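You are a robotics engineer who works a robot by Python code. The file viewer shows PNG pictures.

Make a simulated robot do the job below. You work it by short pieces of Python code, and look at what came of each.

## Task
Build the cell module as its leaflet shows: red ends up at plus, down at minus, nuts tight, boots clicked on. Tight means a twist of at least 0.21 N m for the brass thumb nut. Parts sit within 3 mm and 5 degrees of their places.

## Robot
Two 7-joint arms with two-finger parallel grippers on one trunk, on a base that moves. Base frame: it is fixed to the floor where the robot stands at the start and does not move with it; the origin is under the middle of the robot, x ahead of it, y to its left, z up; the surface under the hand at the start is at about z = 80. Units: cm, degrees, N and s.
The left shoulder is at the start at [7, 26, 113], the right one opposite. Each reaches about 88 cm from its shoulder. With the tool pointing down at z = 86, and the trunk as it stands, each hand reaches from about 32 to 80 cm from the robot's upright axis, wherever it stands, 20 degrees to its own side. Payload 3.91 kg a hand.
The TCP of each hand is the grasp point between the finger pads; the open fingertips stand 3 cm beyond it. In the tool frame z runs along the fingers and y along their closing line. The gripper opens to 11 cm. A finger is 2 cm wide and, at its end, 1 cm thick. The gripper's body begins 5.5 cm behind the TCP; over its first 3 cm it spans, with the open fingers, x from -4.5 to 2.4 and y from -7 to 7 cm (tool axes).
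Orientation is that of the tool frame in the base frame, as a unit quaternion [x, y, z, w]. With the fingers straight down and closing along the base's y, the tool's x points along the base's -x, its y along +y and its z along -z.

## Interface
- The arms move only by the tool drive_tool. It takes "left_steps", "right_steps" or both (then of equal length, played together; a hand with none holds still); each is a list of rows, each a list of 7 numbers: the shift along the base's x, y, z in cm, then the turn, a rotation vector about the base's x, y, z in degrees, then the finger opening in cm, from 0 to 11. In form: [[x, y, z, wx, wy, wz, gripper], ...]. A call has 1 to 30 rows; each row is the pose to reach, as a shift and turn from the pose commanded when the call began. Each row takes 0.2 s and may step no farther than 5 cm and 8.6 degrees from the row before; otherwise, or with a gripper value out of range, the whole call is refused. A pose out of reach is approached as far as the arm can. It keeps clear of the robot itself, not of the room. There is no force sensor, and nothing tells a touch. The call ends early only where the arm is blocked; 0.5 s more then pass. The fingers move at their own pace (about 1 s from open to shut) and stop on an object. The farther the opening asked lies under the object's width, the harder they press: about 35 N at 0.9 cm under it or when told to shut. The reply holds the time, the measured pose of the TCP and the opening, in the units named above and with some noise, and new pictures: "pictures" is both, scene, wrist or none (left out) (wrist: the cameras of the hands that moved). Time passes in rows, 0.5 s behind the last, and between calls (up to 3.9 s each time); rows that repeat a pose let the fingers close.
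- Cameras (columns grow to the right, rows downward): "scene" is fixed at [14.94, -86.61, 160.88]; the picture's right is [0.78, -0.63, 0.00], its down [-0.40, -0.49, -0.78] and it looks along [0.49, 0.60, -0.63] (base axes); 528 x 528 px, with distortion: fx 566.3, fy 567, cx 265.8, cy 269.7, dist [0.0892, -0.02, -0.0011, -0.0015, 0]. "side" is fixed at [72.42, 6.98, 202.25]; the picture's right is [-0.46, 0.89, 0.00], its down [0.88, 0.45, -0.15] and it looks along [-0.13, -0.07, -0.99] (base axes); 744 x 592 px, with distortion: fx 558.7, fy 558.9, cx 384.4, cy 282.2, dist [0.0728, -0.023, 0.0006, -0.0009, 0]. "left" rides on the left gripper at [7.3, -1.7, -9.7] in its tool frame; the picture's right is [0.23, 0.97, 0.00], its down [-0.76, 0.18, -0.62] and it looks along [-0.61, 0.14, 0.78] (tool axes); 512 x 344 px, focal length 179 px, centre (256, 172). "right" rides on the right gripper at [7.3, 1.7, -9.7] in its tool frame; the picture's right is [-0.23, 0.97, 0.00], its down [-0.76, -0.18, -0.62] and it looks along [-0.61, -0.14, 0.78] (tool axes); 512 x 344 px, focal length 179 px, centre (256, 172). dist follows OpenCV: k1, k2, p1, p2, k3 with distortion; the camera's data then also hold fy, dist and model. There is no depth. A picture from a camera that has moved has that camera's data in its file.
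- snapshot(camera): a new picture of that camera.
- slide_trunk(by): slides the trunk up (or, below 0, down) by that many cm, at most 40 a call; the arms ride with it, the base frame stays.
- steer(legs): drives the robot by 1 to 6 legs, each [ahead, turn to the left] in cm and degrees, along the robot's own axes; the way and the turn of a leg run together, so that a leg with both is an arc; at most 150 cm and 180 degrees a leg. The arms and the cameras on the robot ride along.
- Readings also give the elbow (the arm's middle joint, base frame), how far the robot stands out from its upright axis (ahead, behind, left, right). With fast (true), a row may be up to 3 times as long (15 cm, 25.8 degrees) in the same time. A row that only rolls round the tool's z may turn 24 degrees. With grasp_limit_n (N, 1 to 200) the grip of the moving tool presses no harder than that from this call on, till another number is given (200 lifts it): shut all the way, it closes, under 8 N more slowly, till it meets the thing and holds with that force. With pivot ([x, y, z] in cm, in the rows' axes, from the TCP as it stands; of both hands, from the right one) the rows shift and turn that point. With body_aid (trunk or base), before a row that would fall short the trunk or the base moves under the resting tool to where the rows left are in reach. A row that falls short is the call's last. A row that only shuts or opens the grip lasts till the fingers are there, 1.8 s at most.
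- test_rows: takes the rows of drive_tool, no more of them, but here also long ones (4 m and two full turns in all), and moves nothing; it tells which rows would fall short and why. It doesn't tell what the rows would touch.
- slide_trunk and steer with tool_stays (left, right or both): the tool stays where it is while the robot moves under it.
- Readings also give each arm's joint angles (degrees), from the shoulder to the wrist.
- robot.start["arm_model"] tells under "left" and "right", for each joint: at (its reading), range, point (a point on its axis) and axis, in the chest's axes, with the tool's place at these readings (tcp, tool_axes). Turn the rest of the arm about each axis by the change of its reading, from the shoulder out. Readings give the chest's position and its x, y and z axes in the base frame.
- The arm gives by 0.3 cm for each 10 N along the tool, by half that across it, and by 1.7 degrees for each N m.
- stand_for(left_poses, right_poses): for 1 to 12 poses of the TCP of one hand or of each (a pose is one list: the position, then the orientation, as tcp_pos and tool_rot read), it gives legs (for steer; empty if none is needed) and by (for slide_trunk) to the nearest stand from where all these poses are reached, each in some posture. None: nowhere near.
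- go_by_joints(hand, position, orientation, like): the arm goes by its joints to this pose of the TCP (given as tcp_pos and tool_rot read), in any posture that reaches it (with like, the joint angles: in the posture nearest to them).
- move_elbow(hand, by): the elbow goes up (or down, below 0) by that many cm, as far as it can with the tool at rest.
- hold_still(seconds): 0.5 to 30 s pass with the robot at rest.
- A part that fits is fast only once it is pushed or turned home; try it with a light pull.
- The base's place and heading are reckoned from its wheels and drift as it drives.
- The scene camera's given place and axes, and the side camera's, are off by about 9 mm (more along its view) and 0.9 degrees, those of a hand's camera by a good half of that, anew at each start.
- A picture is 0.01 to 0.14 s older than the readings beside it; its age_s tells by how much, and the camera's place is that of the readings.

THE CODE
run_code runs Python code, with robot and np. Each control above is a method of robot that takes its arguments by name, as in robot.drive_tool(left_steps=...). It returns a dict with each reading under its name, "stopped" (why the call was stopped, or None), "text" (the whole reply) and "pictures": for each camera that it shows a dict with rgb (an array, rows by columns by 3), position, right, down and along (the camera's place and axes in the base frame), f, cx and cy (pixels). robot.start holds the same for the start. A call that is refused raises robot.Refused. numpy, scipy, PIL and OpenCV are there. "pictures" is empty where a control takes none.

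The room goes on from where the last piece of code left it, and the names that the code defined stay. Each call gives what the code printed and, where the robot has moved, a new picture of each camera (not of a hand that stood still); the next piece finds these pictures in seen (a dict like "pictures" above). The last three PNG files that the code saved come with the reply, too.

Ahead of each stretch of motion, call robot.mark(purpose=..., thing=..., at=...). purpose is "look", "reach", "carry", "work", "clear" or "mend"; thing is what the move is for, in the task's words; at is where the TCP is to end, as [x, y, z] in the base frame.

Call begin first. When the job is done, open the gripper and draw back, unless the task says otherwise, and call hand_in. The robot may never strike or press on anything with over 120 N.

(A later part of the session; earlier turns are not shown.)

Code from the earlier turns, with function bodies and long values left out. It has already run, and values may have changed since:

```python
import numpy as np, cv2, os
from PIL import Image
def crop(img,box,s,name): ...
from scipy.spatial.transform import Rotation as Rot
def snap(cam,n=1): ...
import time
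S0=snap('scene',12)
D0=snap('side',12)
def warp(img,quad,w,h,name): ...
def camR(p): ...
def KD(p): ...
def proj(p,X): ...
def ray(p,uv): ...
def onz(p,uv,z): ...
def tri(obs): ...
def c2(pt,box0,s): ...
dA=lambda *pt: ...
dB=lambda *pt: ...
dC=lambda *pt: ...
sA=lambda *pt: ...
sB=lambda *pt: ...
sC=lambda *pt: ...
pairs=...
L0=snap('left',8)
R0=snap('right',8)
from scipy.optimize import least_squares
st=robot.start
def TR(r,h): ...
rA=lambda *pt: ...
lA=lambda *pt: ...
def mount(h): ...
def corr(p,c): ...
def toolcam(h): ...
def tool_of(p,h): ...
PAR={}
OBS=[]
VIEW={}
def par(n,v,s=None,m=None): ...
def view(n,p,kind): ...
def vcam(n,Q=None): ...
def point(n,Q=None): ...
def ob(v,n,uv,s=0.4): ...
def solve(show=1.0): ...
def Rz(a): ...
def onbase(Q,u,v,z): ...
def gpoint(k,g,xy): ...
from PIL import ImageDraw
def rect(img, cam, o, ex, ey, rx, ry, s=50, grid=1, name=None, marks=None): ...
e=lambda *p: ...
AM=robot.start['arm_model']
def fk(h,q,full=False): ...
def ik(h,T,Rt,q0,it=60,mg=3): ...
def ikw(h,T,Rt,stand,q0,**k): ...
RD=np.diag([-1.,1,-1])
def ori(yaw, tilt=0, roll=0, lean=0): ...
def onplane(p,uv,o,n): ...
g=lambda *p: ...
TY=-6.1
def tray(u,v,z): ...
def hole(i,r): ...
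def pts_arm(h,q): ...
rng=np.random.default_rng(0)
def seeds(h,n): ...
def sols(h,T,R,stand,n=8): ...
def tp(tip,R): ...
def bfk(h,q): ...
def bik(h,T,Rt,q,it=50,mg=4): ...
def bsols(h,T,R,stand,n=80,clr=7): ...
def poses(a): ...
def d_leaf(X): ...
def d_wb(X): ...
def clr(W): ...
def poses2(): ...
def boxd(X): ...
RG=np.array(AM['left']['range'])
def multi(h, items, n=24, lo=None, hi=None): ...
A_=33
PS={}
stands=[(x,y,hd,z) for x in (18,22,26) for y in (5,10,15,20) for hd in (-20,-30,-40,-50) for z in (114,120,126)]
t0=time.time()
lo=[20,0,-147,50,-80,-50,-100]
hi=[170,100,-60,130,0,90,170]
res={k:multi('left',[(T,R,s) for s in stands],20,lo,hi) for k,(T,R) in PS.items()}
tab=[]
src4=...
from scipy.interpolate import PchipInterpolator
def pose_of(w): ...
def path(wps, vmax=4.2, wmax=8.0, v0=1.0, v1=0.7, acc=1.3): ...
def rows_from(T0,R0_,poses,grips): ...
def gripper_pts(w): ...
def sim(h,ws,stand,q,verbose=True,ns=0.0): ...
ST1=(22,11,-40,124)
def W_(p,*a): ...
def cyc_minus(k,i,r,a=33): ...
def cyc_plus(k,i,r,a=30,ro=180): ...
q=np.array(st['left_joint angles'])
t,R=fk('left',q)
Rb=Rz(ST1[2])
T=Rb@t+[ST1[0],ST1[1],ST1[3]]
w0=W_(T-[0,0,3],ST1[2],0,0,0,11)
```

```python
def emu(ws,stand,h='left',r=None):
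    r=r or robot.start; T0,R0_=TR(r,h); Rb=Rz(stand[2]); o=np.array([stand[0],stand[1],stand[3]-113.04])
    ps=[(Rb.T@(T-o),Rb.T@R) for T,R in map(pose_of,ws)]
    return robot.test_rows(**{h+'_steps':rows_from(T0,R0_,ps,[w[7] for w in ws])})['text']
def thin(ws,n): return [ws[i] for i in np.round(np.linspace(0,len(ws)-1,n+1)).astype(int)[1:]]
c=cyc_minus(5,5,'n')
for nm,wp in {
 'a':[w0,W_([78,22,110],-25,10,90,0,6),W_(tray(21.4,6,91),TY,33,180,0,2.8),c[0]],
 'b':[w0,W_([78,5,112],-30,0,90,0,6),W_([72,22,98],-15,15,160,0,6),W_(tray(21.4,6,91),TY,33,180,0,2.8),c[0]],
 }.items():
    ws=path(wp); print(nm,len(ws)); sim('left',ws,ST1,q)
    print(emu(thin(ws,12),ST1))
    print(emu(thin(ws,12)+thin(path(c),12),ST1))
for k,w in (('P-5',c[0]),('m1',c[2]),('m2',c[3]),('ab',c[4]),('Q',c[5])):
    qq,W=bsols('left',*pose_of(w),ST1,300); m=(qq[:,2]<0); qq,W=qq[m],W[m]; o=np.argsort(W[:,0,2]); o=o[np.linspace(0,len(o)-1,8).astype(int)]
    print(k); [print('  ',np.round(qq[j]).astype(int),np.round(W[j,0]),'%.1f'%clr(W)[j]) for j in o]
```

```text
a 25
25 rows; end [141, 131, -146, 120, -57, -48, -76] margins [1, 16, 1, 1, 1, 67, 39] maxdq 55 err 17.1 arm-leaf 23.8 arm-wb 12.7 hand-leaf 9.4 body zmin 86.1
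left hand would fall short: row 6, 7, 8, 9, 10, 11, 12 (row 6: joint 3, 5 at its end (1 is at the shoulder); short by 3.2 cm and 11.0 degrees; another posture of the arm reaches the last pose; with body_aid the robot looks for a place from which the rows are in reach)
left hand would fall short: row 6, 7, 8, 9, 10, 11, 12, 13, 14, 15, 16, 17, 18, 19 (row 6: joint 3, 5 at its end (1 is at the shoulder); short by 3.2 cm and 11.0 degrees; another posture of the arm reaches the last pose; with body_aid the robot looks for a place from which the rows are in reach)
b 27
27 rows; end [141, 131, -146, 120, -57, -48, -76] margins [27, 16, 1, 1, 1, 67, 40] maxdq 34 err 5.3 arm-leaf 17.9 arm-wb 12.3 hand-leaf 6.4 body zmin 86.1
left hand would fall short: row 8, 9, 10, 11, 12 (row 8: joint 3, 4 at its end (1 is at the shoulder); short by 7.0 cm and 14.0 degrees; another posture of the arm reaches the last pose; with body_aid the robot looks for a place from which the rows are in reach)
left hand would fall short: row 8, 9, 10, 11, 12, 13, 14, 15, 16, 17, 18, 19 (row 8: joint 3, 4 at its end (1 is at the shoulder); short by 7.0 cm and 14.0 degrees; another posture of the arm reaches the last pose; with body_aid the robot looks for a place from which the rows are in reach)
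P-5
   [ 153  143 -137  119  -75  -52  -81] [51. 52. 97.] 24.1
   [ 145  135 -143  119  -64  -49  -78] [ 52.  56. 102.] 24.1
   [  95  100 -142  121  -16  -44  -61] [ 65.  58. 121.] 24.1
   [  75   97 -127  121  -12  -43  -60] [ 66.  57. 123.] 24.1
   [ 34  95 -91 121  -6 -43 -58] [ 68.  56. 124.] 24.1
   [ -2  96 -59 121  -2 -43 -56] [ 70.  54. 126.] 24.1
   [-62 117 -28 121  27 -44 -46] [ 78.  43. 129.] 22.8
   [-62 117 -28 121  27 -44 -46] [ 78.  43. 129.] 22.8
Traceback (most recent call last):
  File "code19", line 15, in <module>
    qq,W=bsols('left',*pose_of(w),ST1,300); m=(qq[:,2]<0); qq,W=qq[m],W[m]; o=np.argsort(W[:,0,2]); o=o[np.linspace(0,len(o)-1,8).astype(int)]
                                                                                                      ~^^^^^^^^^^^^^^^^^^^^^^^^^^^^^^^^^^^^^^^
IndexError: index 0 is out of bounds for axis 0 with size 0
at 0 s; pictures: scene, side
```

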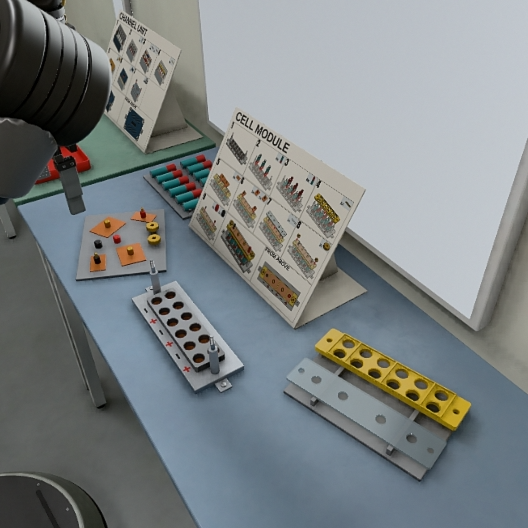

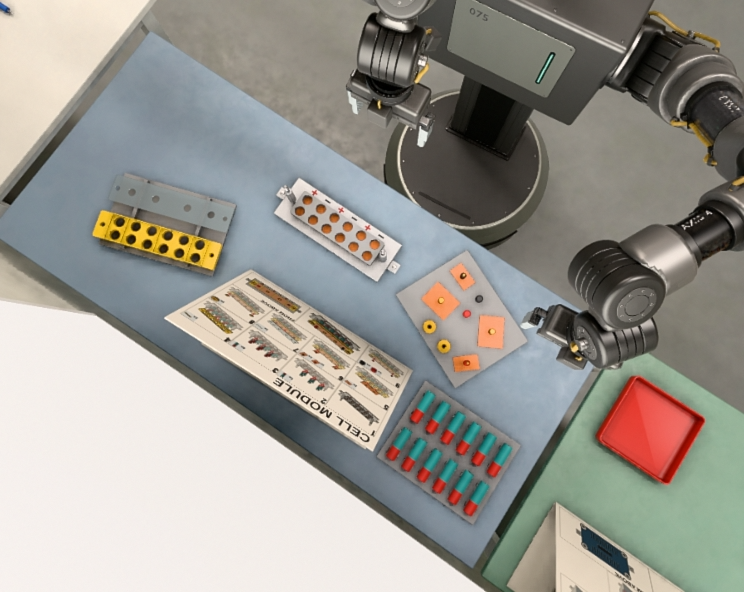

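```python
src5='''
def cell_pts(a,cam_up=True):
    # cell held with its top at the tips; direction to its lower end in the tool frame
    d=np.array([np.cos(np.radians(a))*(1 if cam_up else -1),0,np.sin(np.radians(a))])
    return np.array([[0,0,3]+d*s for s in (2,4,6)])
def floor_h(X):
    b=PAR['base']; Y=(X-[b[0],b[1],0])@Rz(b[2]); dx=np.maximum(0,np.abs(Y[...,0])-3); dy=np.maximum(0,np.abs(Y[...,1])-13)
    return np.maximum(83.0,89.6-1.0*np.hypot(dx,dy))
def plan(h,stand,PA,PB,qa,qb,held,N=12,w=2.8,mids=None,ma=7.5,mh=3.0):
    rg=np.array(AM[h]['range']); Rb=Rz(stand[2]); o=np.array([stand[0],stand[1],stand[3]]); G=np.r_[gripper_pts(w)[::2],held]
    def R_(Qs):
        B=len(Qs); q=Qs.reshape(-1,7); t,R,A,Pp=bfk(h,q); Tw=t@Rb.T+o; Rw=Rb@R
        arm0=np.stack([Pp[:,3],(Pp[:,3]+Pp[:,4])/2,Pp[:,4],Pp[:,5],Pp[:,6],(Pp[:,1]+Pp[:,3])/2],1); arm=arm0@Rb.T+o
        g=Tw[:,None]+np.einsum('nij,kj->nki',Rw,G)
        r=[np.maximum(0,ma-d_leaf(arm))*3,np.maximum(0,ma-d_wb(arm))*3,np.maximum(0,mh-d_leaf(g))*3,np.maximum(0,floor_h(g)+1-g[...,2])*3,np.maximum(0,7-boxd(arm0[:,:5]))*3,
           np.maximum(0,22-np.minimum(q-rg[:,0],rg[:,1]-q))*.25]
        r=[x.reshape(B,-1) for x in r]
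        Tw=Tw.reshape(B,N,3); Rw=Rw.reshape(B,N,3,3)
        for i,(T,Rt) in ((0,PA),(-1,PB)):
            r+=[(Tw[:,i]-T)*30,Rot.from_matrix(Rw[:,i]@Rt.T).as_rotvec()*600]
        r+=[np.diff(Qs,axis=1).reshape(B,-1)*.12,np.diff(Qs,2,axis=1).reshape(B,-1)*.4,np.diff(Tw,axis=1).reshape(B,-1)*.5,np.diff(Tw,2,axis=1).reshape(B,-1)*1.0]
        return np.concatenate(r,1)
    def jac(x):
        X=np.r_[x[None],x+np.eye(len(x))*1e-3]; r=R_(X.reshape(-1,N,7)); return ((r[1:]-r[0])/1e-3).T
    K=[qa]+(mids or [])+[qb]; x0=np.stack([np.interp(np.linspace(0,1,N),np.linspace(0,1,len(K)),np.array(K,float)[:,j]) for j in range(7)],1)
    s=least_squares(lambda x:R_(x.reshape(1,N,7))[0],x0.ravel(),jac,max_nfev=60)
    Q=s.x.reshape(N,7); t,R,A,Pp=bfk(h,Q); Tw=t@Rb.T+o; Rw=Rb@R; arm=Pp[:,3:]@Rb.T+o; g=Tw[:,None]+np.einsum('nij,kj->nki',Rw,G)
    print('cost %.0f len %.0f turn %.0f'%(s.cost,np.linalg.norm(np.diff(Tw,axis=0),axis=1).sum(),np.degrees(Rot.from_matrix(Rw[1:]@Rw[:-1].transpose(0,2,1)).magnitude().sum())),'margins',np.round(np.minimum(Q-rg[:,0],rg[:,1]-Q).min(0)).astype(int).tolist(),'arm-leaf %.1f wb %.1f hand-leaf %.1f floor %.1f'%(d_leaf(arm).min(),d_wb(arm).min(),d_leaf(g).min(),(g[...,2]-floor_h(g)).min()))
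    return Q,Tw,Rw
'''
exec(src5)
t0=time.time()
for stand in [(22,11,-40,124),(18,8,-40,122),(18,14,-45,120)]:
    print(stand)
    for k,(i,r),a in ((5,(4,'n'),28),(1,(0,'f'),33)):
        c=cyc_plus(k,i,r,a); Q,Tw,Rw=plan('left',stand,pose_of(c[1]),pose_of(c[4]),[85,60,-130,75,-65,35,135],[85,20,-120,80,-45,55,20],cell_pts(a),mids=[[110,45,-130,95,-60,60,80]])
    c=cyc_minus(5,5,'n'); Q2,Tw2,Rw2=plan('left',stand,pose_of(c[1]),pose_of(c[4]),[75,97,-127,121,-12,-43,-60],[85,30,-120,95,-45,45,20],cell_pts(33),mids=[[100,60,-130,110,-50,20,0]])
    if stand[0]==22:
        print(np.c_[np.round(Q),Tw,Rw[:,:,2]]); print(np.c_[np.round(Q2),Tw2,Rw2[:,:,2]])
print(time.time()-t0)
```

```text
(22, 11, -40, 124)
cost 383 len 77 turn 216 margins [52, 43, 15, 38, 6, 62, 42] arm-leaf 5.5 wb 7.6 hand-leaf 0.4 floor 0.4
cost 174 len 72 turn 201 margins [54, 18, 16, 41, 14, 44, 22] arm-leaf 7.1 wb 7.2 hand-leaf 1.2 floor 0.4
cost 336 len 58 turn 116 margins [81, 43, 22, 18, 25, 72, 116] arm-leaf 5.6 wb 16.3 hand-leaf 0.3 floor 0.4
[[  96.     56.   -131.     87.    -70.     34.    150.     80.71   21.62   87.52   -0.54    0.06   -0.84]
 [ 101.     64.   -129.     93.    -66.     39.    133.     80.     19.99   91.57   -0.57   -0.15   -0.81]
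 [ 106.     69.   -127.     97.    -64.     44.    117.     79.23   18.21   95.73   -0.59   -0.3    -0.75]
 [ 110.     70.   -126.    101.    -61.     47.    100.     78.46   15.73   99.74   -0.6    -0.37   -0.71]
 [ 114.     67.   -125.    103.    -58.     50.     84.     77.76   11.76  103.4    -0.61   -0.38   -0.69]
 [ 116.     60.   -125.    102.    -54.     51.     68.     77.8     6.98  105.98   -0.61   -0.35   -0.71]
 [ 116.     51.   -125.     98.    -50.     52.     54.     78.01    1.65  107.42   -0.59   -0.32   -0.74]
 [ 114.     42.   -125.     91.    -46.     53.     42.     77.88   -3.99  107.43   -0.59   -0.29   -0.75]
 [ 110.     32.   -125.     83.    -42.     57.     32.     76.97   -9.76  106.07   -0.61   -0.25   -0.75]
 [ 105.     22.   -125.     73.    -40.     61.     26.     74.05  -15.49  103.22   -0.66   -0.18   -0.72]
 [  99.      8.   -122.     67.    -41.     66.     26.     64.3   -21.23  100.9    -0.75   -0.02   -0.66]
 [  91.     -5.   -118.     58.    -42.     71.     28.     54.03  -25.81   97.64   -0.83    0.09   -0.54]]
[[  87.    104.   -125.    126.    -29.    -43.    -56.     82.96   36.71   87.52    0.54   -0.06   -0.84]
 [  88.    104.   -124.    125.    -30.    -38.    -51.     83.25   35.56   87.45    0.5    -0.12   -0.86]
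 [  88.    103.   -123.    124.    -31.    -33.    -47.     83.34   34.3    87.53    0.46   -0.18   -0.87]
 [  89.    103.   -122.    123.    -32.    -28.    -42.     83.15   32.85   87.79    0.42   -0.24   -0.87]
 [  89.    102.   -121.    123.    -33.    -23.    -37.     82.66   31.12   88.2     0.37   -0.31   -0.88]
 [  89.    100.   -119.    124.    -34.    -18.    -31.     81.84   28.98   88.72    0.3    -0.37   -0.88]
 [  88.     98.   -117.    124.    -37.    -13.    -25.     80.63   26.26   89.31    0.21   -0.42   -0.88]
 [  88.     93.   -114.    124.    -40.     -7.    -18.     78.94   22.68   89.92    0.08   -0.47   -0.88]
 [  87.     85.   -111.    123.    -43.      0.    -10.     76.59   17.84   90.52   -0.1    -0.48   -0.87]
 [  85.     72.   -107.    120.    -48.     10.      0.     73.25   11.06   91.14   -0.33   -0.43   -0.84]
 [  83.     53.   -102.    110.    -53.     24.     12.     68.34    1.84   91.79   -0.58   -0.27   -0.77]
 [  81.     26.    -95.    104.    -59.     42.     29.     52.95   -7.51   97.63   -0.83    0.09   -0.54]]
(18, 8, -40, 122)
cost 238 len 73 turn 198 margins [50, 48, 12, 45, 1, 57, 55] arm-leaf 6.7 wb 7.5 hand-leaf 1.1 floor 0.4
cost 162 len 69 turn 191 margins [54, 25, 11, 43, 9, 42, 34] arm-leaf 6.8 wb 7.4 hand-leaf 1.9 floor 0.4
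cost 96 len 55 turn 160 margins [79, 39, 34, 24, 33, 65, 114] arm-leaf 7.3 wb 18.5 hand-leaf 2.4 floor 0.4
(18, 14, -45, 120)
cost 261 len 63 turn 194 margins [58, 48, 13, 30, -3, 56, 47] arm-leaf 6.2 wb 7.7 hand-leaf 0.8 floor 0.4
cost 156 len 69 turn 194 margins [52, 24, 13, 47, 8, 37, 27] arm-leaf 6.8 wb 7.5 hand-leaf 1.7 floor 0.4
cost 214 len 57 turn 145 margins [58, 34, 22, 18, 21, 62, 124] arm-leaf 6.4 wb 18.0 hand-leaf 0.7 floor 0.4
9.027854442596436
at 0 s; pictures: none, as the robot has not moved
```

```python
src5b=src5.replace("np.diff(Qs,2,axis=1).reshape(B,-1)*.4","np.diff(Qs,2,axis=1).reshape(B,-1)*.8").replace("np.diff(Tw,axis=1).reshape(B,-1)*.5,np.diff(Tw,2,axis=1).reshape(B,-1)*1.0","np.diff(Tw,axis=1).reshape(B,-1)*.7,np.diff(Tw,2,axis=1).reshape(B,-1)*3.0").replace("max_nfev=60","max_nfev=150,method='lm'").replace("floor_h(g)+1-g","floor_h(g)+0.5-g").replace("np.maximum(83.0,","np.maximum(82.4,")
exec(src5b)
def ends(k,i,r,a,plus=True):
    le=8 if k==0 else 0; u=2.4+3.81*k; H=hole(i,r)
    up=W_(tray(u+le*.15,7.0,85.5),TY,-a,0,le,2.8) if plus else W_(tray(u+le*.15,10.9,85.5),TY,a,180,le,2.8)
    return pose_of(up),pose_of(W_(H+[0,0,12],TY,a-90,180,0,2.8))
t0=time.time(); RES={}
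for stand in [(22,11,-40,124),(22,11,-40,131),(26,5,-30,128),(20,5,-40,128),(22,18,-45,130),(16,8,-45,122)]:
    print(stand)
    for k,(i,r),a in ((5,(4,'n'),28),(1,(0,'f'),32)):
        RES[stand,k]=plan('left',stand,*ends(k,i,r,a),[85,60,-130,75,-65,35,135],[85,20,-120,80,-45,55,20],cell_pts(a),N=14,mids=[[100,65,-130,110,-60,40,110],[100,45,-125,115,-50,45,60]],ma=8.5)
    print(time.time()-t0)
```

```text
(22, 11, -40, 124)
cost 139 len 58 turn 181 margins [69, 40, 14, 24, 5, 61, 42] arm-leaf 8.3 wb 7.7 hand-leaf 3.7 floor -1.6
cost 159 len 58 turn 182 margins [66, 19, 15, 25, 15, 43, 21] arm-leaf 8.1 wb 7.6 hand-leaf 2.8 floor -1.6
1.631619930267334
(22, 11, -40, 131)
cost 118 len 58 turn 181 margins [81, 37, 17, 31, 17, 62, 42] arm-leaf 8.3 wb 7.8 hand-leaf 4.4 floor -1.6
cost 167 len 59 turn 182 margins [80, 15, 14, 31, 22, 41, 23] arm-leaf 8.3 wb 7.4 hand-leaf 2.8 floor -1.6
3.785433292388916
(26, 5, -30, 128)
cost 324 len 59 turn 192 margins [74, 35, 14, 23, 12, 69, 44] arm-leaf 7.2 wb 7.6 hand-leaf 0.4 floor -1.6
cost 163 len 58 turn 182 margins [73, 11, 15, 25, 19, 48, 23] arm-leaf 8.2 wb 7.2 hand-leaf 2.8 floor -1.6
5.982720136642456
(20, 5, -40, 128)
cost 133 len 58 turn 181 margins [78, 48, 14, 28, 10, 64, 55] arm-leaf 8.4 wb 7.4 hand-leaf 4.1 floor -1.6
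cost 158 len 58 turn 183 margins [73, 27, 14, 28, 16, 49, 33] arm-leaf 8.2 wb 7.2 hand-leaf 2.8 floor -1.6
7.476210832595825
(22, 18, -45, 130)
cost 218 len 59 turn 195 margins [77, 37, 18, 32, 17, 63, 33] arm-leaf 7.3 wb 8.0 hand-leaf 0.5 floor -1.6
cost 189 len 59 turn 183 margins [77, 10, 11, 25, 22, 28, 16] arm-leaf 8.2 wb 7.6 hand-leaf 2.7 floor -1.6
10.624869585037231
(16, 8, -45, 122)
cost 179 len 58 turn 184 margins [66, 54, 10, 28, -2, 58, 61] arm-leaf 8.3 wb 7.2 hand-leaf 3.1 floor -1.6
cost 173 len 58 turn 184 margins [64, 33, 9, 29, 7, 43, 37] arm-leaf 8.2 wb 7.5 hand-leaf 2.8 floor -1.6
12.588640213012695
at 0 s; pictures: none, as the robot has not moved
```

```python
def cell_pts(a,cam_up=True):
    d=np.array([np.cos(np.radians(a))*(1 if cam_up else -1),0,np.sin(np.radians(a))])
    return np.array([[0,0,3]+d*s for s in (1,3,4.5)])
ST1=(20.5,8.5,-40,130)
def eul(R):
    # yaw fixed at TY: returns tilt, roll, lean
    M=Rz(-TY)@R; z=M[:,2]; lean=np.degrees(np.arctan2(-z[1],-z[2])); tilt=np.degrees(np.arcsin(z[0]))
    N_=ori(0,tilt,0,lean).T@M; return tilt,np.degrees(np.arctan2(N_[1,0],N_[0,0]))%360,lean
def show(Q,Tw,Rw,stand,sw=True):
    its=multi('left',[(T,R,stand) for T,R in zip(Tw,Rw)],60,[20,0,-147,50,-80,-50,-100],[170,100,-60,130,0,90,170])
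    for q,T,R,(qq,W) in zip(Q,Tw,Rw,its):
        m=(qq[:,2]<0)&(qq[:,5]<95)&(qq[:,0]>0)&(qq[:,4]<40); qq,W=qq[m],W[m]
        print(np.round(q).astype(int),np.round(T+3*R[:,2],1),np.round(eul(R)),'| elbow z %.0f..%.0f J3 %.0f..%.0f clr %.1f..%.1f'%(W[:,0,2].min(),W[:,0,2].max(),qq[:,2].min(),qq[:,2].max(),clr(W).min(),clr(W).max()) if len(qq) else '')
for k,(i,r),a in ((5,(4,'n'),28),(0,(0,'f'),32)):
    show(*plan('left',ST1,*ends(k,i,r,a),[85,60,-130,75,-65,35,135],[85,20,-120,80,-45,55,20],cell_pts(a),N=14,mids=[[100,65,-130,110,-60,40,110],[100,45,-125,115,-50,45,60]],ma=8.5),ST1)
for k,(i,r),a in ((5,(5,'n'),33),(0,(1,'f'),33)):
    show(*plan('left',ST1,*ends(k,i,r,a,False),[75,97,-127,121,-12,-43,-60],[85,30,-120,95,-45,45,20],cell_pts(a),N=14,mids=[[90,85,-125,130,-40,-20,-30],[90,55,-120,125,-50,15,0]],ma=8.5),ST1)
```

```text
cost 97 len 57 turn 181 margins [82, 42, 16, 31, 14, 62, 48] arm-leaf 8.2 wb 7.7 hand-leaf 3.8 floor -0.1
[  86   70 -131   73  -70   28  124] [80.7 36.9 85.5] [-28. 360.   0.] | elbow z 125..128 J3 -143..-108 clr 7.0..8.2
[  87   72 -129   82  -68   28  116] [78.2 33.  86. ] [-29.  12.   5.] | elbow z 124..129 J3 -143..-97 clr 8.7..10.1
[  88   74 -127   89  -65   28  109] [75.7 29.2 86.8] [-30.  25.  10.] | elbow z 124..130 J3 -143..-85 clr 10.5..11.9
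[  88   74 -126   97  -62   28  102] [73.2 25.5 87.7] [-31.  38.  13.] | elbow z 123..130 J3 -143..-75 clr 12.3..13.6
[  88   73 -124  103  -59   28   94] [70.6 21.8 88.7] [-33.  52.  15.] | elbow z 122..130 J3 -143..-67 clr 12.8..12.8
[  88   71 -124  107  -56   28   87] [68.1 18.2 89.8] [-35.  65.  17.] | elbow z 120..131 J3 -143..-63 clr 10.5..10.5
[  88   67 -123  111  -52   29   79] [65.6 14.7 90.9] [-38.  79.  19.] | elbow z 119..131 J3 -143..-62 clr 9.2..9.2
[  88   63 -122  113  -49   30   72] [63.1 11.1 91.9] [-41.  93.  19.] | elbow z 118..131 J3 -143..-63 clr 8.2..8.2
[  87   57 -122  113  -46   33   65] [60.7  7.5 92.7] [-45. 106.  19.] | elbow z 116..131 J3 -143..-65 clr 8.5..8.5
[  87   50 -122  111  -42   36   57] [58.5  3.9 93.4] [-50. 120.  18.] | elbow z 115..131 J3 -143..-69 clr 9.0..9.0
[  86   42 -122  107  -39   40   50] [56.3  0.2 93.9] [-54. 134.  15.] | elbow z 115..131 J3 -143..-73 clr 9.5..9.5
[  86   34 -122  103  -36   45   42] [54.2 -3.4 94.2] [-58. 149.  11.] | elbow z 114..131 J3 -143..-75 clr 10.2..10.2
[  85   27 -123   97  -33   49   35] [52.1 -7.1 94.2] [-61. 164.   6.] | elbow z 114..130 J3 -142..-79 clr 11.0..11.0
[  85   19 -124   91  -31   53   27] [ 50.1 -10.8  94. ] [-62. 180.   0.] | elbow z 115..129 J3 -143..-83 clr 12.0..12.0
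cost 141 len 57 turn 176 margins [81, 20, 17, 31, 24, 44, 29] arm-leaf 8.2 wb 7.6 hand-leaf 2.4 floor -0.1
[  87   57 -129   79  -60   36  143] [78.8 19.2 85.5] [-32. 360.   8.] | elbow z 122..129 J3 -143..-98 clr 6.1..7.9
[  88   63 -127   88  -56   35  134] [76.2 18.5 87. ] [-32.   9.  16.] | elbow z 121..130 J3 -143..-82 clr 8.4..9.4
[  88   68 -125   96  -52   33  126] [73.5 17.  88.5] [-32.  19.  22.] | elbow z 120..130 J3 -143..-65 clr 9.1..9.1
[  89   70 -124  104  -48   31  118] [70.7 14.9 90.1] [-32.  31.  26.] | elbow z 119..131 J3 -143..-53 clr 8.6..8.6
[  89   70 -123  109  -45   30  109] [68.  12.3 91.5] [-33.  44.  28.] | elbow z 118..131 J3 -143..-52 clr 8.3..8.3
[  89   67 -123  113  -42   29  101] [65.4  9.2 92.7] [-36.  58.  29.] | elbow z 116..131 J3 -143..-45 clr 8.4..8.4
[  89   61 -122  113  -39   31   93] [63.1  5.7 93.7] [-40.  72.  29.] | elbow z 115..132 J3 -143..-50 clr 8.2..8.2
[  88   53 -122  111  -36   34   85] [61.   1.8 94.4] [-44.  87.  28.] | elbow z 115..132 J3 -143..-58 clr 8.5..8.5
[  88   45 -122  106  -34   39   76] [59.2 -2.4 94.8] [-49. 101.  26.] | elbow z 114..132 J3 -143..-63 clr 8.5..8.5
[  88   36 -122  100  -31   44   68] [57.4 -6.8 95. ] [-54. 116.  22.] | elbow z 114..131 J3 -142..-70 clr 8.5..8.5
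[  87   26 -123   91  -29   51   60] [ 55.9 -11.3  94.9] [-57. 132.  17.] | elbow z 116..130 J3 -143..-77 clr 8.6..8.6
[  87   16 -125   81  -27   58   52] [ 54.4 -16.   94.7] [-59. 149.  10.] | elbow z 118..129 J3 -143..-86 clr 9.0..9.0
[  86    6 -127   69  -24   65   43] [ 52.9 -20.8  94.4] [-60. 165.   4.] | elbow z 120..127 J3 -138..-100 clr 9.8..9.8
[  85   -3 -130   56  -22   71   35] [ 51.5 -25.5  94. ] [-58. 180.   0.] | elbow z 122..125 J3 -143..-121 clr 11.1..11.1
cost 79 len 54 turn 124 margins [89, 49, 22, 21, 37, 73, 109] arm-leaf 10.5 wb 18.7 hand-leaf 2.9 floor -0.1
[  69   97 -125  116   -5  -38  -63] [84.6 36.5 85.5] [ 33. 180.   0.] | elbow z 104..131 J3 -143..-71 clr 24.6..24.6
[  70   97 -123  119   -9  -31  -57] [82.  32.5 85.8] [ 28. 180.   9.] | elbow z 105..131 J3 -143..-87 clr 24.4..24.4
[  71   97 -122  121  -13  -23  -51] [79.3 28.5 86.3] [ 21. 180.  17.] | elbow z 107..132 J3 -143..-65 clr 22.9..22.9
[  72   96 -120  122  -17  -16  -45] [76.6 24.6 86.9] [ 14. 179.  24.] | elbow z 127..131 J3 -143..-73 clr 21.2..21.2
[  73   93 -119  123  -20   -9  -38] [73.7 20.9 87.7] [  7. 177.  30.] | elbow z 127..130 J3 -143..-64 clr 19.3..19.3
[  73   90 -117  123  -24   -2  -32] [70.8 17.3 88.6] [ -2. 175.  34.] | elbow z 128..128 J3 -143..-55 clr 17.3..17.3
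[  74   85 -116  123  -27    5  -26] [67.9 13.8 89.7] [-11. 173.  37.] | elbow z 124..128 J3 -143..-49 clr 15.1..15.1
[  75   79 -115  122  -30   11  -19] [65.  10.5 90.7] [-20. 171.  38.] | elbow z 122..129 J3 -143..-59 clr 13.0..13.0
[  76   72 -114  121  -33   17  -13] [62.3  7.4 91.7] [-29. 169.  38.] | elbow z 119..129 J3 -143..-65 clr 11.7..11.7
[  77   63 -113  118  -36   23   -6] [59.7  4.4 92.6] [-38. 169.  36.] | elbow z 110..130 J3 -143..-35 clr 10.4..10.5
[  78   54 -112  114  -38   29    1] [57.2  1.4 93.3] [-46. 169.  31.] | elbow z 112..130 J3 -143..-53 clr 10.5..10.5
[  79   45 -112  110  -41   34    7] [54.9 -1.5 93.8] [-52. 172.  23.] | elbow z 112..130 J3 -142..-62 clr 11.0..11.0
[  80   36 -112  105  -44   38   14] [52.6 -4.4 94.1] [-56. 176.  12.] | elbow z 113..131 J3 -143..-71 clr 12.0..12.0
[  81   26 -112   99  -47   42   21] [50.4 -7.2 94. ] [-57. 180.   0.] | elbow z 114..131 J3 -143..-80 clr 13.4..13.5
cost 116 len 55 turn 109 margins [86, 26, 27, 17, 40, 52, 134] arm-leaf 8.8 wb 18.7 hand-leaf 2.5 floor -0.1
[  61   78 -108  123  -21  -54  -38] [82.7 18.8 85.5] [ 33. 180.   8.] | elbow z 119..127 J3 -143..-50 clr 11.6..11.6
[  64   81 -108  125  -27  -42  -32] [79.  18.1 85.7] [ 23. 179.  14.] | elbow z 123..128 J3 -143..-75 clr 13.2..13.2
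[  66   82 -108  126  -32  -29  -26] [75.2 17.3 86.2] [ 12. 177.  18.] | elbow z 123..128 J3 -143..-53 clr 14.2..14.2
[  69   82 -108  127  -36  -18  -20] [71.4 16.  87. ] [  2. 175.  22.] | elbow z 123..129 J3 -143..-60 clr 14.5..14.5
[  71   79 -108  126  -40   -6  -15] [67.9 13.9 88.2] [ -9. 173.  25.] | elbow z 123..129 J3 -143..-69 clr 13.9..13.9
[  74   75 -108  124  -42    4  -11] [64.9 11.1 89.4] [-19. 171.  27.] | elbow z 120..130 J3 -143..-56 clr 12.7..12.7
[  75   68 -108  121  -43   13   -6] [62.4  7.9 90.6] [-29. 170.  28.] | elbow z 115..130 J3 -143..-47 clr 11.6..11.6
[  77   60 -109  116  -44   22   -2] [60.4  4.3 91.7] [-38. 170.  28.] | elbow z 113..131 J3 -143..-49 clr 10.2..10.2
[  79   51 -110  110  -44   30    2] [58.7  0.4 92.7] [-46. 171.  25.] | elbow z 113..131 J3 -143..-59 clr 9.3..9.3
[  80   41 -111  103  -44   38    6] [57.2 -3.8 93.5] [-52. 173.  21.] | elbow z 113..131 J3 -143..-68 clr 8.8..8.9
[  81   32 -113   95  -44   45    9] [55.9 -8.2 94. ] [-56. 176.  15.] | elbow z 115..131 J3 -143..-76 clr 8.8..8.8
[  83   22 -115   85  -44   52   13] [ 54.6 -12.7  94.3] [-58. 178.   9.] | elbow z 117..130 J3 -143..-83 clr 9.2..9.2
[  84   12 -117   75  -43   58   17] [ 53.3 -17.3  94.3] [-59. 180.   4.] | elbow z 119..129 J3 -143..-92 clr 10.1..10.1
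[  84    3 -120   64  -43   63   20] [ 51.9 -21.9  94. ] [-57. 180.   0.] | elbow z 121..128 J3 -143..-103 clr 11.4..11.4
at 0 s; pictures: none, as the robot has not moved
```

```python
LOG=[]
def rec(r,tag=''):
    global LAST
    LAST=r; LOG.append((tag,{k:v for k,v in r.items() if k!='pictures'})); return r
robot.mark(purpose='reach',thing='cells',at=[84,36,86])
r=rec(robot.slide_trunk(by=17),'trunk'); print(r['text'])
L1=snap('left',2); R1=snap('right',2); r1=r
r=rec(robot.steer(legs=[[0,22.5],[22.2,0],[0,-62.5]]),'drive1'); print(r['text']); r2=r
L2=snap('left',3); R2=snap('right',3)
```

```text
time_s: 2.7
left_tcp_pos: [55.86, 30.05, 131.45]
left_tool_rot: [0.0, 1.0, 0.0, 0.0]
left_grip_width: 11.02
left_joint angles: [138.7, 22.6, -131.1, 78.7, -83.6, 46.3, 132.2]
left_elbow: [32.49, 38.36, 155.56]
right_tcp_pos: [37.35, -10.61, 134.37]
right_tool_rot: [0.0, 1.0, -0.001, -0.001]
right_grip_width: 11.0
right_joint angles: [139.2, 18.3, -89.6, 114.1, -83.7, 49.1, -171.1]
right_elbow: [31.32, -35.16, 157.99]
trunk travel left (down, up): [-81.0, 13.0]
robot x, y, heading: [0.02, -0.1, -0.0]
stands out: [61.2, 28.4, 46.8, 40.4]
chest position: [0.13, 0.06, 129.86]
chest axes: [[1.0, 0.0, -0.0006], [0.0, 1.0, -0.0002], [0.0006, 0.0002, 1.0]]
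time_s: 8.5
left_tcp_pos: [82.26, -3.65, 131.46]
left_tool_rot: [0.335, 0.942, 0.0, 0.0]
left_grip_width: 11.02
left_joint angles: [138.6, 22.6, -130.9, 78.7, -83.8, 46.2, 132.1]
left_elbow: [69.17, 17.76, 155.64]
right_tcp_pos: [42.29, -23.46, 134.29]
right_tool_rot: [0.335, 0.942, 0.0, 0.001]
right_grip_width: 11.0
right_joint angles: [139.2, 18.3, -89.5, 114.1, -83.7, 49.1, -171.1]
right_elbow: [22.26, -38.53, 158.0]
trunk travel left (down, up): [-80.8, 13.2]
robot x, y, heading: [20.13, 8.42, -39.3]
stands out: [61.2, 28.4, 46.8, 40.4]
chest position: [20.17, 8.29, 129.82]
chest axes: [[0.7759, -0.6308, -0.0001], [0.6308, 0.7759, -0.0006], [0.0005, 0.0004, 1.0]]
at 8 s; pictures: scene, right, left, side
```

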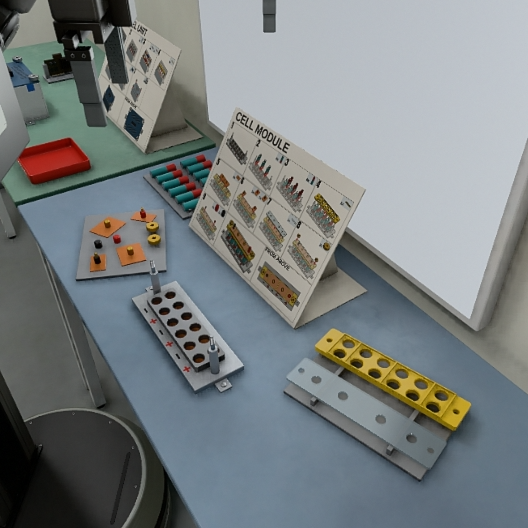

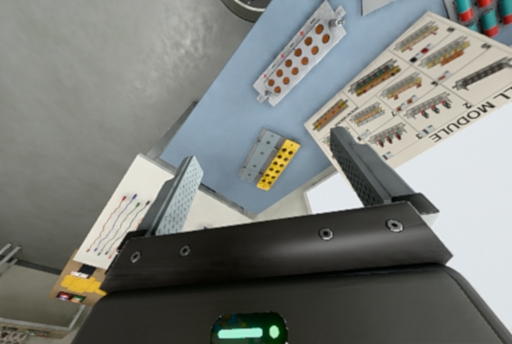

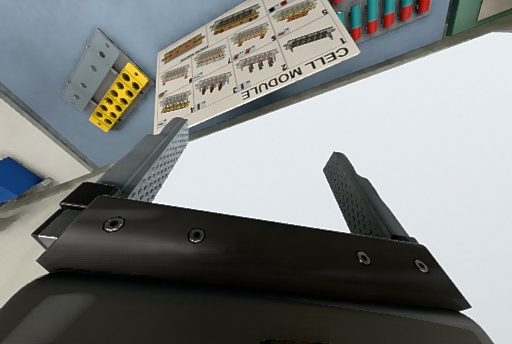

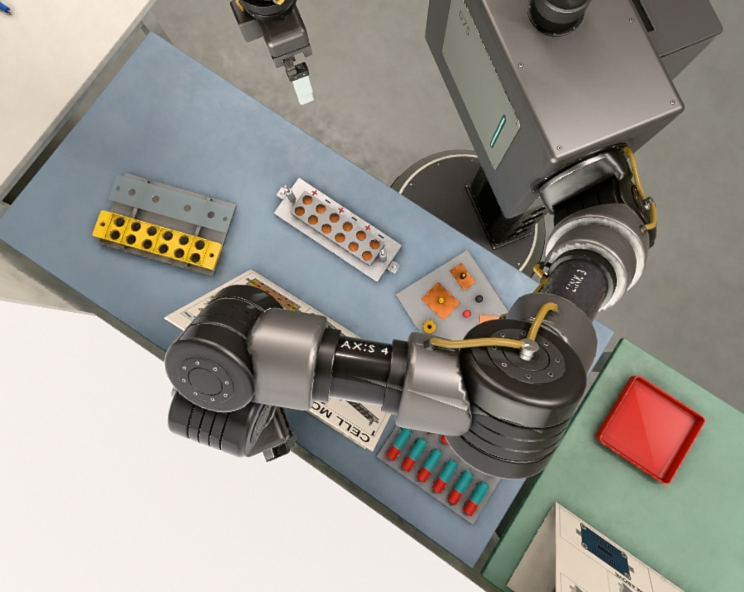

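```python
src6='''
from scipy.ndimage import map_coordinates, gaussian_filter1d
def samp(img,uv):
    im=img.astype(np.float32); sh=uv.shape[:-1]; u=uv.reshape(-1,2).astype(np.float32)
    n=len(u); pad=(-n)%1000; u=np.r_[u,np.zeros((pad,2),np.float32)].reshape(-1,1000,2)
    return cv2.remap(im,u[...,0],u[...,1],cv2.INTER_CUBIC,borderMode=cv2.BORDER_REPLICATE).reshape(-1,3)[:n].reshape(sh+(3,))
def edge(img,cam,P,Nn,rng_,fn=None,sign=0,n=41):
    # offset along Nn (3D, cm) of the strongest edge near each point P
    s=np.linspace(-rng_,rng_,n); X=P[:,None]+s[None,:,None]*Nn[:,None]
    uv=proj(cam,X.reshape(-1,3)).reshape(len(P),n,2); I=samp(img,uv)
    px=np.linalg.norm(uv[:,1]-uv[:,0],axis=1)
    if fn is not None:
        g=np.gradient(gaussian_filter1d(fn(I),1.5,axis=1,mode='nearest'),axis=1); g=g*sign if sign else np.abs(g)
    else: g=np.linalg.norm(np.gradient(gaussian_filter1d(I,1.5,axis=1,mode='nearest'),axis=1),axis=2)
    i=g.argmax(1); gm=g.max(1); off=np.zeros(len(P))
    for k in range(len(P)):
        a=b=i[k]
        while a>0 and g[k,a-1]>0.4*gm[k]: a-=1
        while b<n-1 and g[k,b+1]>0.4*gm[k]: b+=1
        w=np.maximum(g[k,a:b+1]-0.4*gm[k],1e-6); off[k]=(w@s[a:b+1])/w.sum()
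    ins=(uv[...,0].min(1)>1)&(uv[...,0].max(1)<img.shape[1]-2)&(uv[...,1].min(1)>1)&(uv[...,1].max(1)<img.shape[0]-2)
    return off,gm/px*((i>1)&(i<n-2)&ins)
def robfit(A,b,w,sc):
    x=np.zeros(A.shape[1]); w0=w.copy()
    for it in range(12):
        x=np.linalg.lstsq(A*np.sqrt(w)[:,None],b*np.sqrt(w),rcond=None)[0]; e=A@x-b; w=w0/(1+(e/sc)**2)**2
    return x,e,w
lum=lambda I:I.mean(-1)
def circ(img,cam,C,r,rng_=0.45,fn=None,sign=0,fixr=False,arc=None,mask=None):
    C=np.array(C,float); a=np.radians(np.arange(0,360,7.5) if arc is None else np.linspace(*arc,30)); Nn=np.c_[np.cos(a),np.sin(a),0*a]
    for it in range(3):
        off,g=edge(img,cam,C+r*Nn,Nn,rng_,fn,sign)
        pp=np.linalg.norm(proj(cam,C+(r+.01)*Nn)-proj(cam,C+r*Nn),axis=1)*100
        w=(g>0.25*np.median(g[g>0]) if (g>0).any() else g>0)*1.0
        if mask is not None: w*=mask(proj(cam,C+r*Nn))
        if w.sum()<8: return None
        A=np.c_[Nn[:,:2],np.zeros(len(a)) if fixr else np.ones(len(a))]
        x,e,w2=robfit(A*pp[:,None],off*pp,w,0.6); C=C+[x[0],x[1],0]; r+=x[2]; rng_=max(rng_*.7,0.3)
    return C,r,float((w2>0.4).mean())
def quad(img,cam,Cs,rng_=0.5,fn=None,sign=0,mask=None):
    Cs=np.array(Cs,float)
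    for it in range(3):
        Ls=[]; qs=[]
        for i in range(4):
            a,b=Cs[i],Cs[(i+1)%4]; t=np.linspace(.12,.88,30); d=(b-a)/np.linalg.norm(b-a); n=np.array([d[1],-d[0],0]); n*=np.sign(n@(a-Cs.mean(0)))
            P=a+t[:,None]*(b-a); off,g=edge(img,cam,P,np.tile(n,(30,1)),rng_,fn,sign); w=(g>0.3*np.percentile(g,70))*1.0
            if mask is not None: w*=mask(proj(cam,P))
            x,e,w2=robfit(np.c_[1-t,t],off,w,0.08) if w.sum()>5 else (np.zeros(2),0,w*0)
            Ls.append((a+x[0]*n,b+x[1]*n)); qs.append((w2>0.4).mean())
        for i in range(4):
            (a,b),(c,d)=Ls[i-1],Ls[i]; t=np.linalg.solve(np.c_[(b-a)[:2],(c-d)[:2]],(c-a)[:2]); Cs[i]=a+t[0]*(b-a)
        rng_=max(rng_*.7,.3)
    return Cs,[min(qs[i-1],qs[i]) for i in range(4)]
def odo(p,o):
    q=dict(p); R=Rz(o[2]); c=np.array([50.,0,0]); q['position']=R@(p['position']-c)+c+[o[0],o[1],0]
    for k in ('right','down','along'): q[k]=R@p[k]
    return q
def view(n,p,kind,od=None,noise=True):
    VIEW[n]=({k:v for k,v in p.items() if k not in('rgb','f32')},kind,od); IMG[n]=p.get('rgb')
    if noise and kind in('left','right'): par('v_'+n,np.zeros(6),VN)
def vcam(n,Q=None):
    Q=Q or PAR; p,kind=VIEW[n][:2]; od=VIEW[n][2] if len(VIEW[n])>2 else None
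    q=corr(p,Q['c_'+kind])
    if 'v_'+n in Q: q=corr(q,Q['v_'+n])
    return odo(q,Q[od]) if od else q
def overlay(n,names=None,s=3,name='a.png',box=None,extra=None):
    img=IMG[n]; cam=vcam(n); box=box or (0,0,img.shape[1],img.shape[0]); x0,y0,x1,y1=box
    im=Image.fromarray(img[y0:y1,x0:x1]).resize((int((x1-x0)*s),int((y1-y0)*s)),Image.BICUBIC); d=ImageDraw.Draw(im)
    f=lambda uv:(np.array(uv)-[x0,y0]+.5)*s-.5
    for k in names or []:
        x,y=f(proj(cam,point(k))[0]); d.line([x-4,y,x+4,y],fill=(0,255,0)); d.line([x,y-4,x,y+4],fill=(0,255,0))
    for o in OBS:
        if o[0]==n: x,y=f(o[2]); d.ellipse([x-2,y-2,x+2,y+2],outline=(255,0,255))
    for cv in extra or []:
        for x,y in f(proj(cam,cv)): d.ellipse([x-.7,y-.7,x+.7,y+.7],fill=(0,255,0))
    im.save(name)
'''
exec(src6)
VN=[.04,.04,.04,.06,.06,.06]
IMG={'S0':S0['rgb'],'D0':D0['rgb'],'L0':L0['rgb'],'R0':R0['rgb']}
for nm,p,h,r in (('L0',L0,'left',st),('L1',L1,'left',r1),('L2',L2,'left',r2),('R0',R0,'right',st),('R1',R1,'right',r1),('R2',R2,'right',r2)):
    t,R=tool_of(p,h); t2,R2_=TR(r,h); print(nm,t,t2,np.degrees(Rot.from_matrix(R@RD.T).as_rotvec()),np.degrees(Rot.from_matrix(R2_@RD.T).as_rotvec()))
par('od1',[0,0,0],[1,1,1.5])
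view('L1',L1,'left'); view('R1',R1,'right'); view('L2',L2,'left','od1'); view('R2',R2,'right','od1')
ALL=[k for k in pairs]
overlay('R2',ALL,4,'a.png',(200,0,512,200)); overlay('L2',ALL,3.5,'b.png',(50,0,450,150)); overlay('L1',ALL,3.5,'c.png',(0,0,400,220))
```

```text
L0 [ 55.8   29.97 114.52] [ 55.73  30.02 114.45] [-0.02 -0.02 -0.01] [ 0.   -0.11  0.  ]
L1 [ 55.84  30.08 131.41] [ 55.86  30.05 131.45] [ 0.01  0.01 -0.13] [0. 0. 0.]
L2 [ 82.25  -3.75 131.42] [ 82.26  -3.65 131.46] [  0.06   0.04 -39.19] [  0.     0.   -39.15]
R0 [ 37.19 -10.64 117.4 ] [ 37.26 -10.73 117.48] [-0.   -0.03 -0.01] [-0.11  0.    0.  ]
R1 [ 37.36 -10.66 134.35] [ 37.35 -10.61 134.37] [-0.04 -0.    0.07] [-0.11  0.11  0.  ]
R2 [ 42.25 -23.36 134.36] [ 42.29 -23.46 134.29] [ -0.06   0.03 -39.08] [  0.    -0.12 -39.15]
at 8 s; pictures: a.png, b.png, c.png
```

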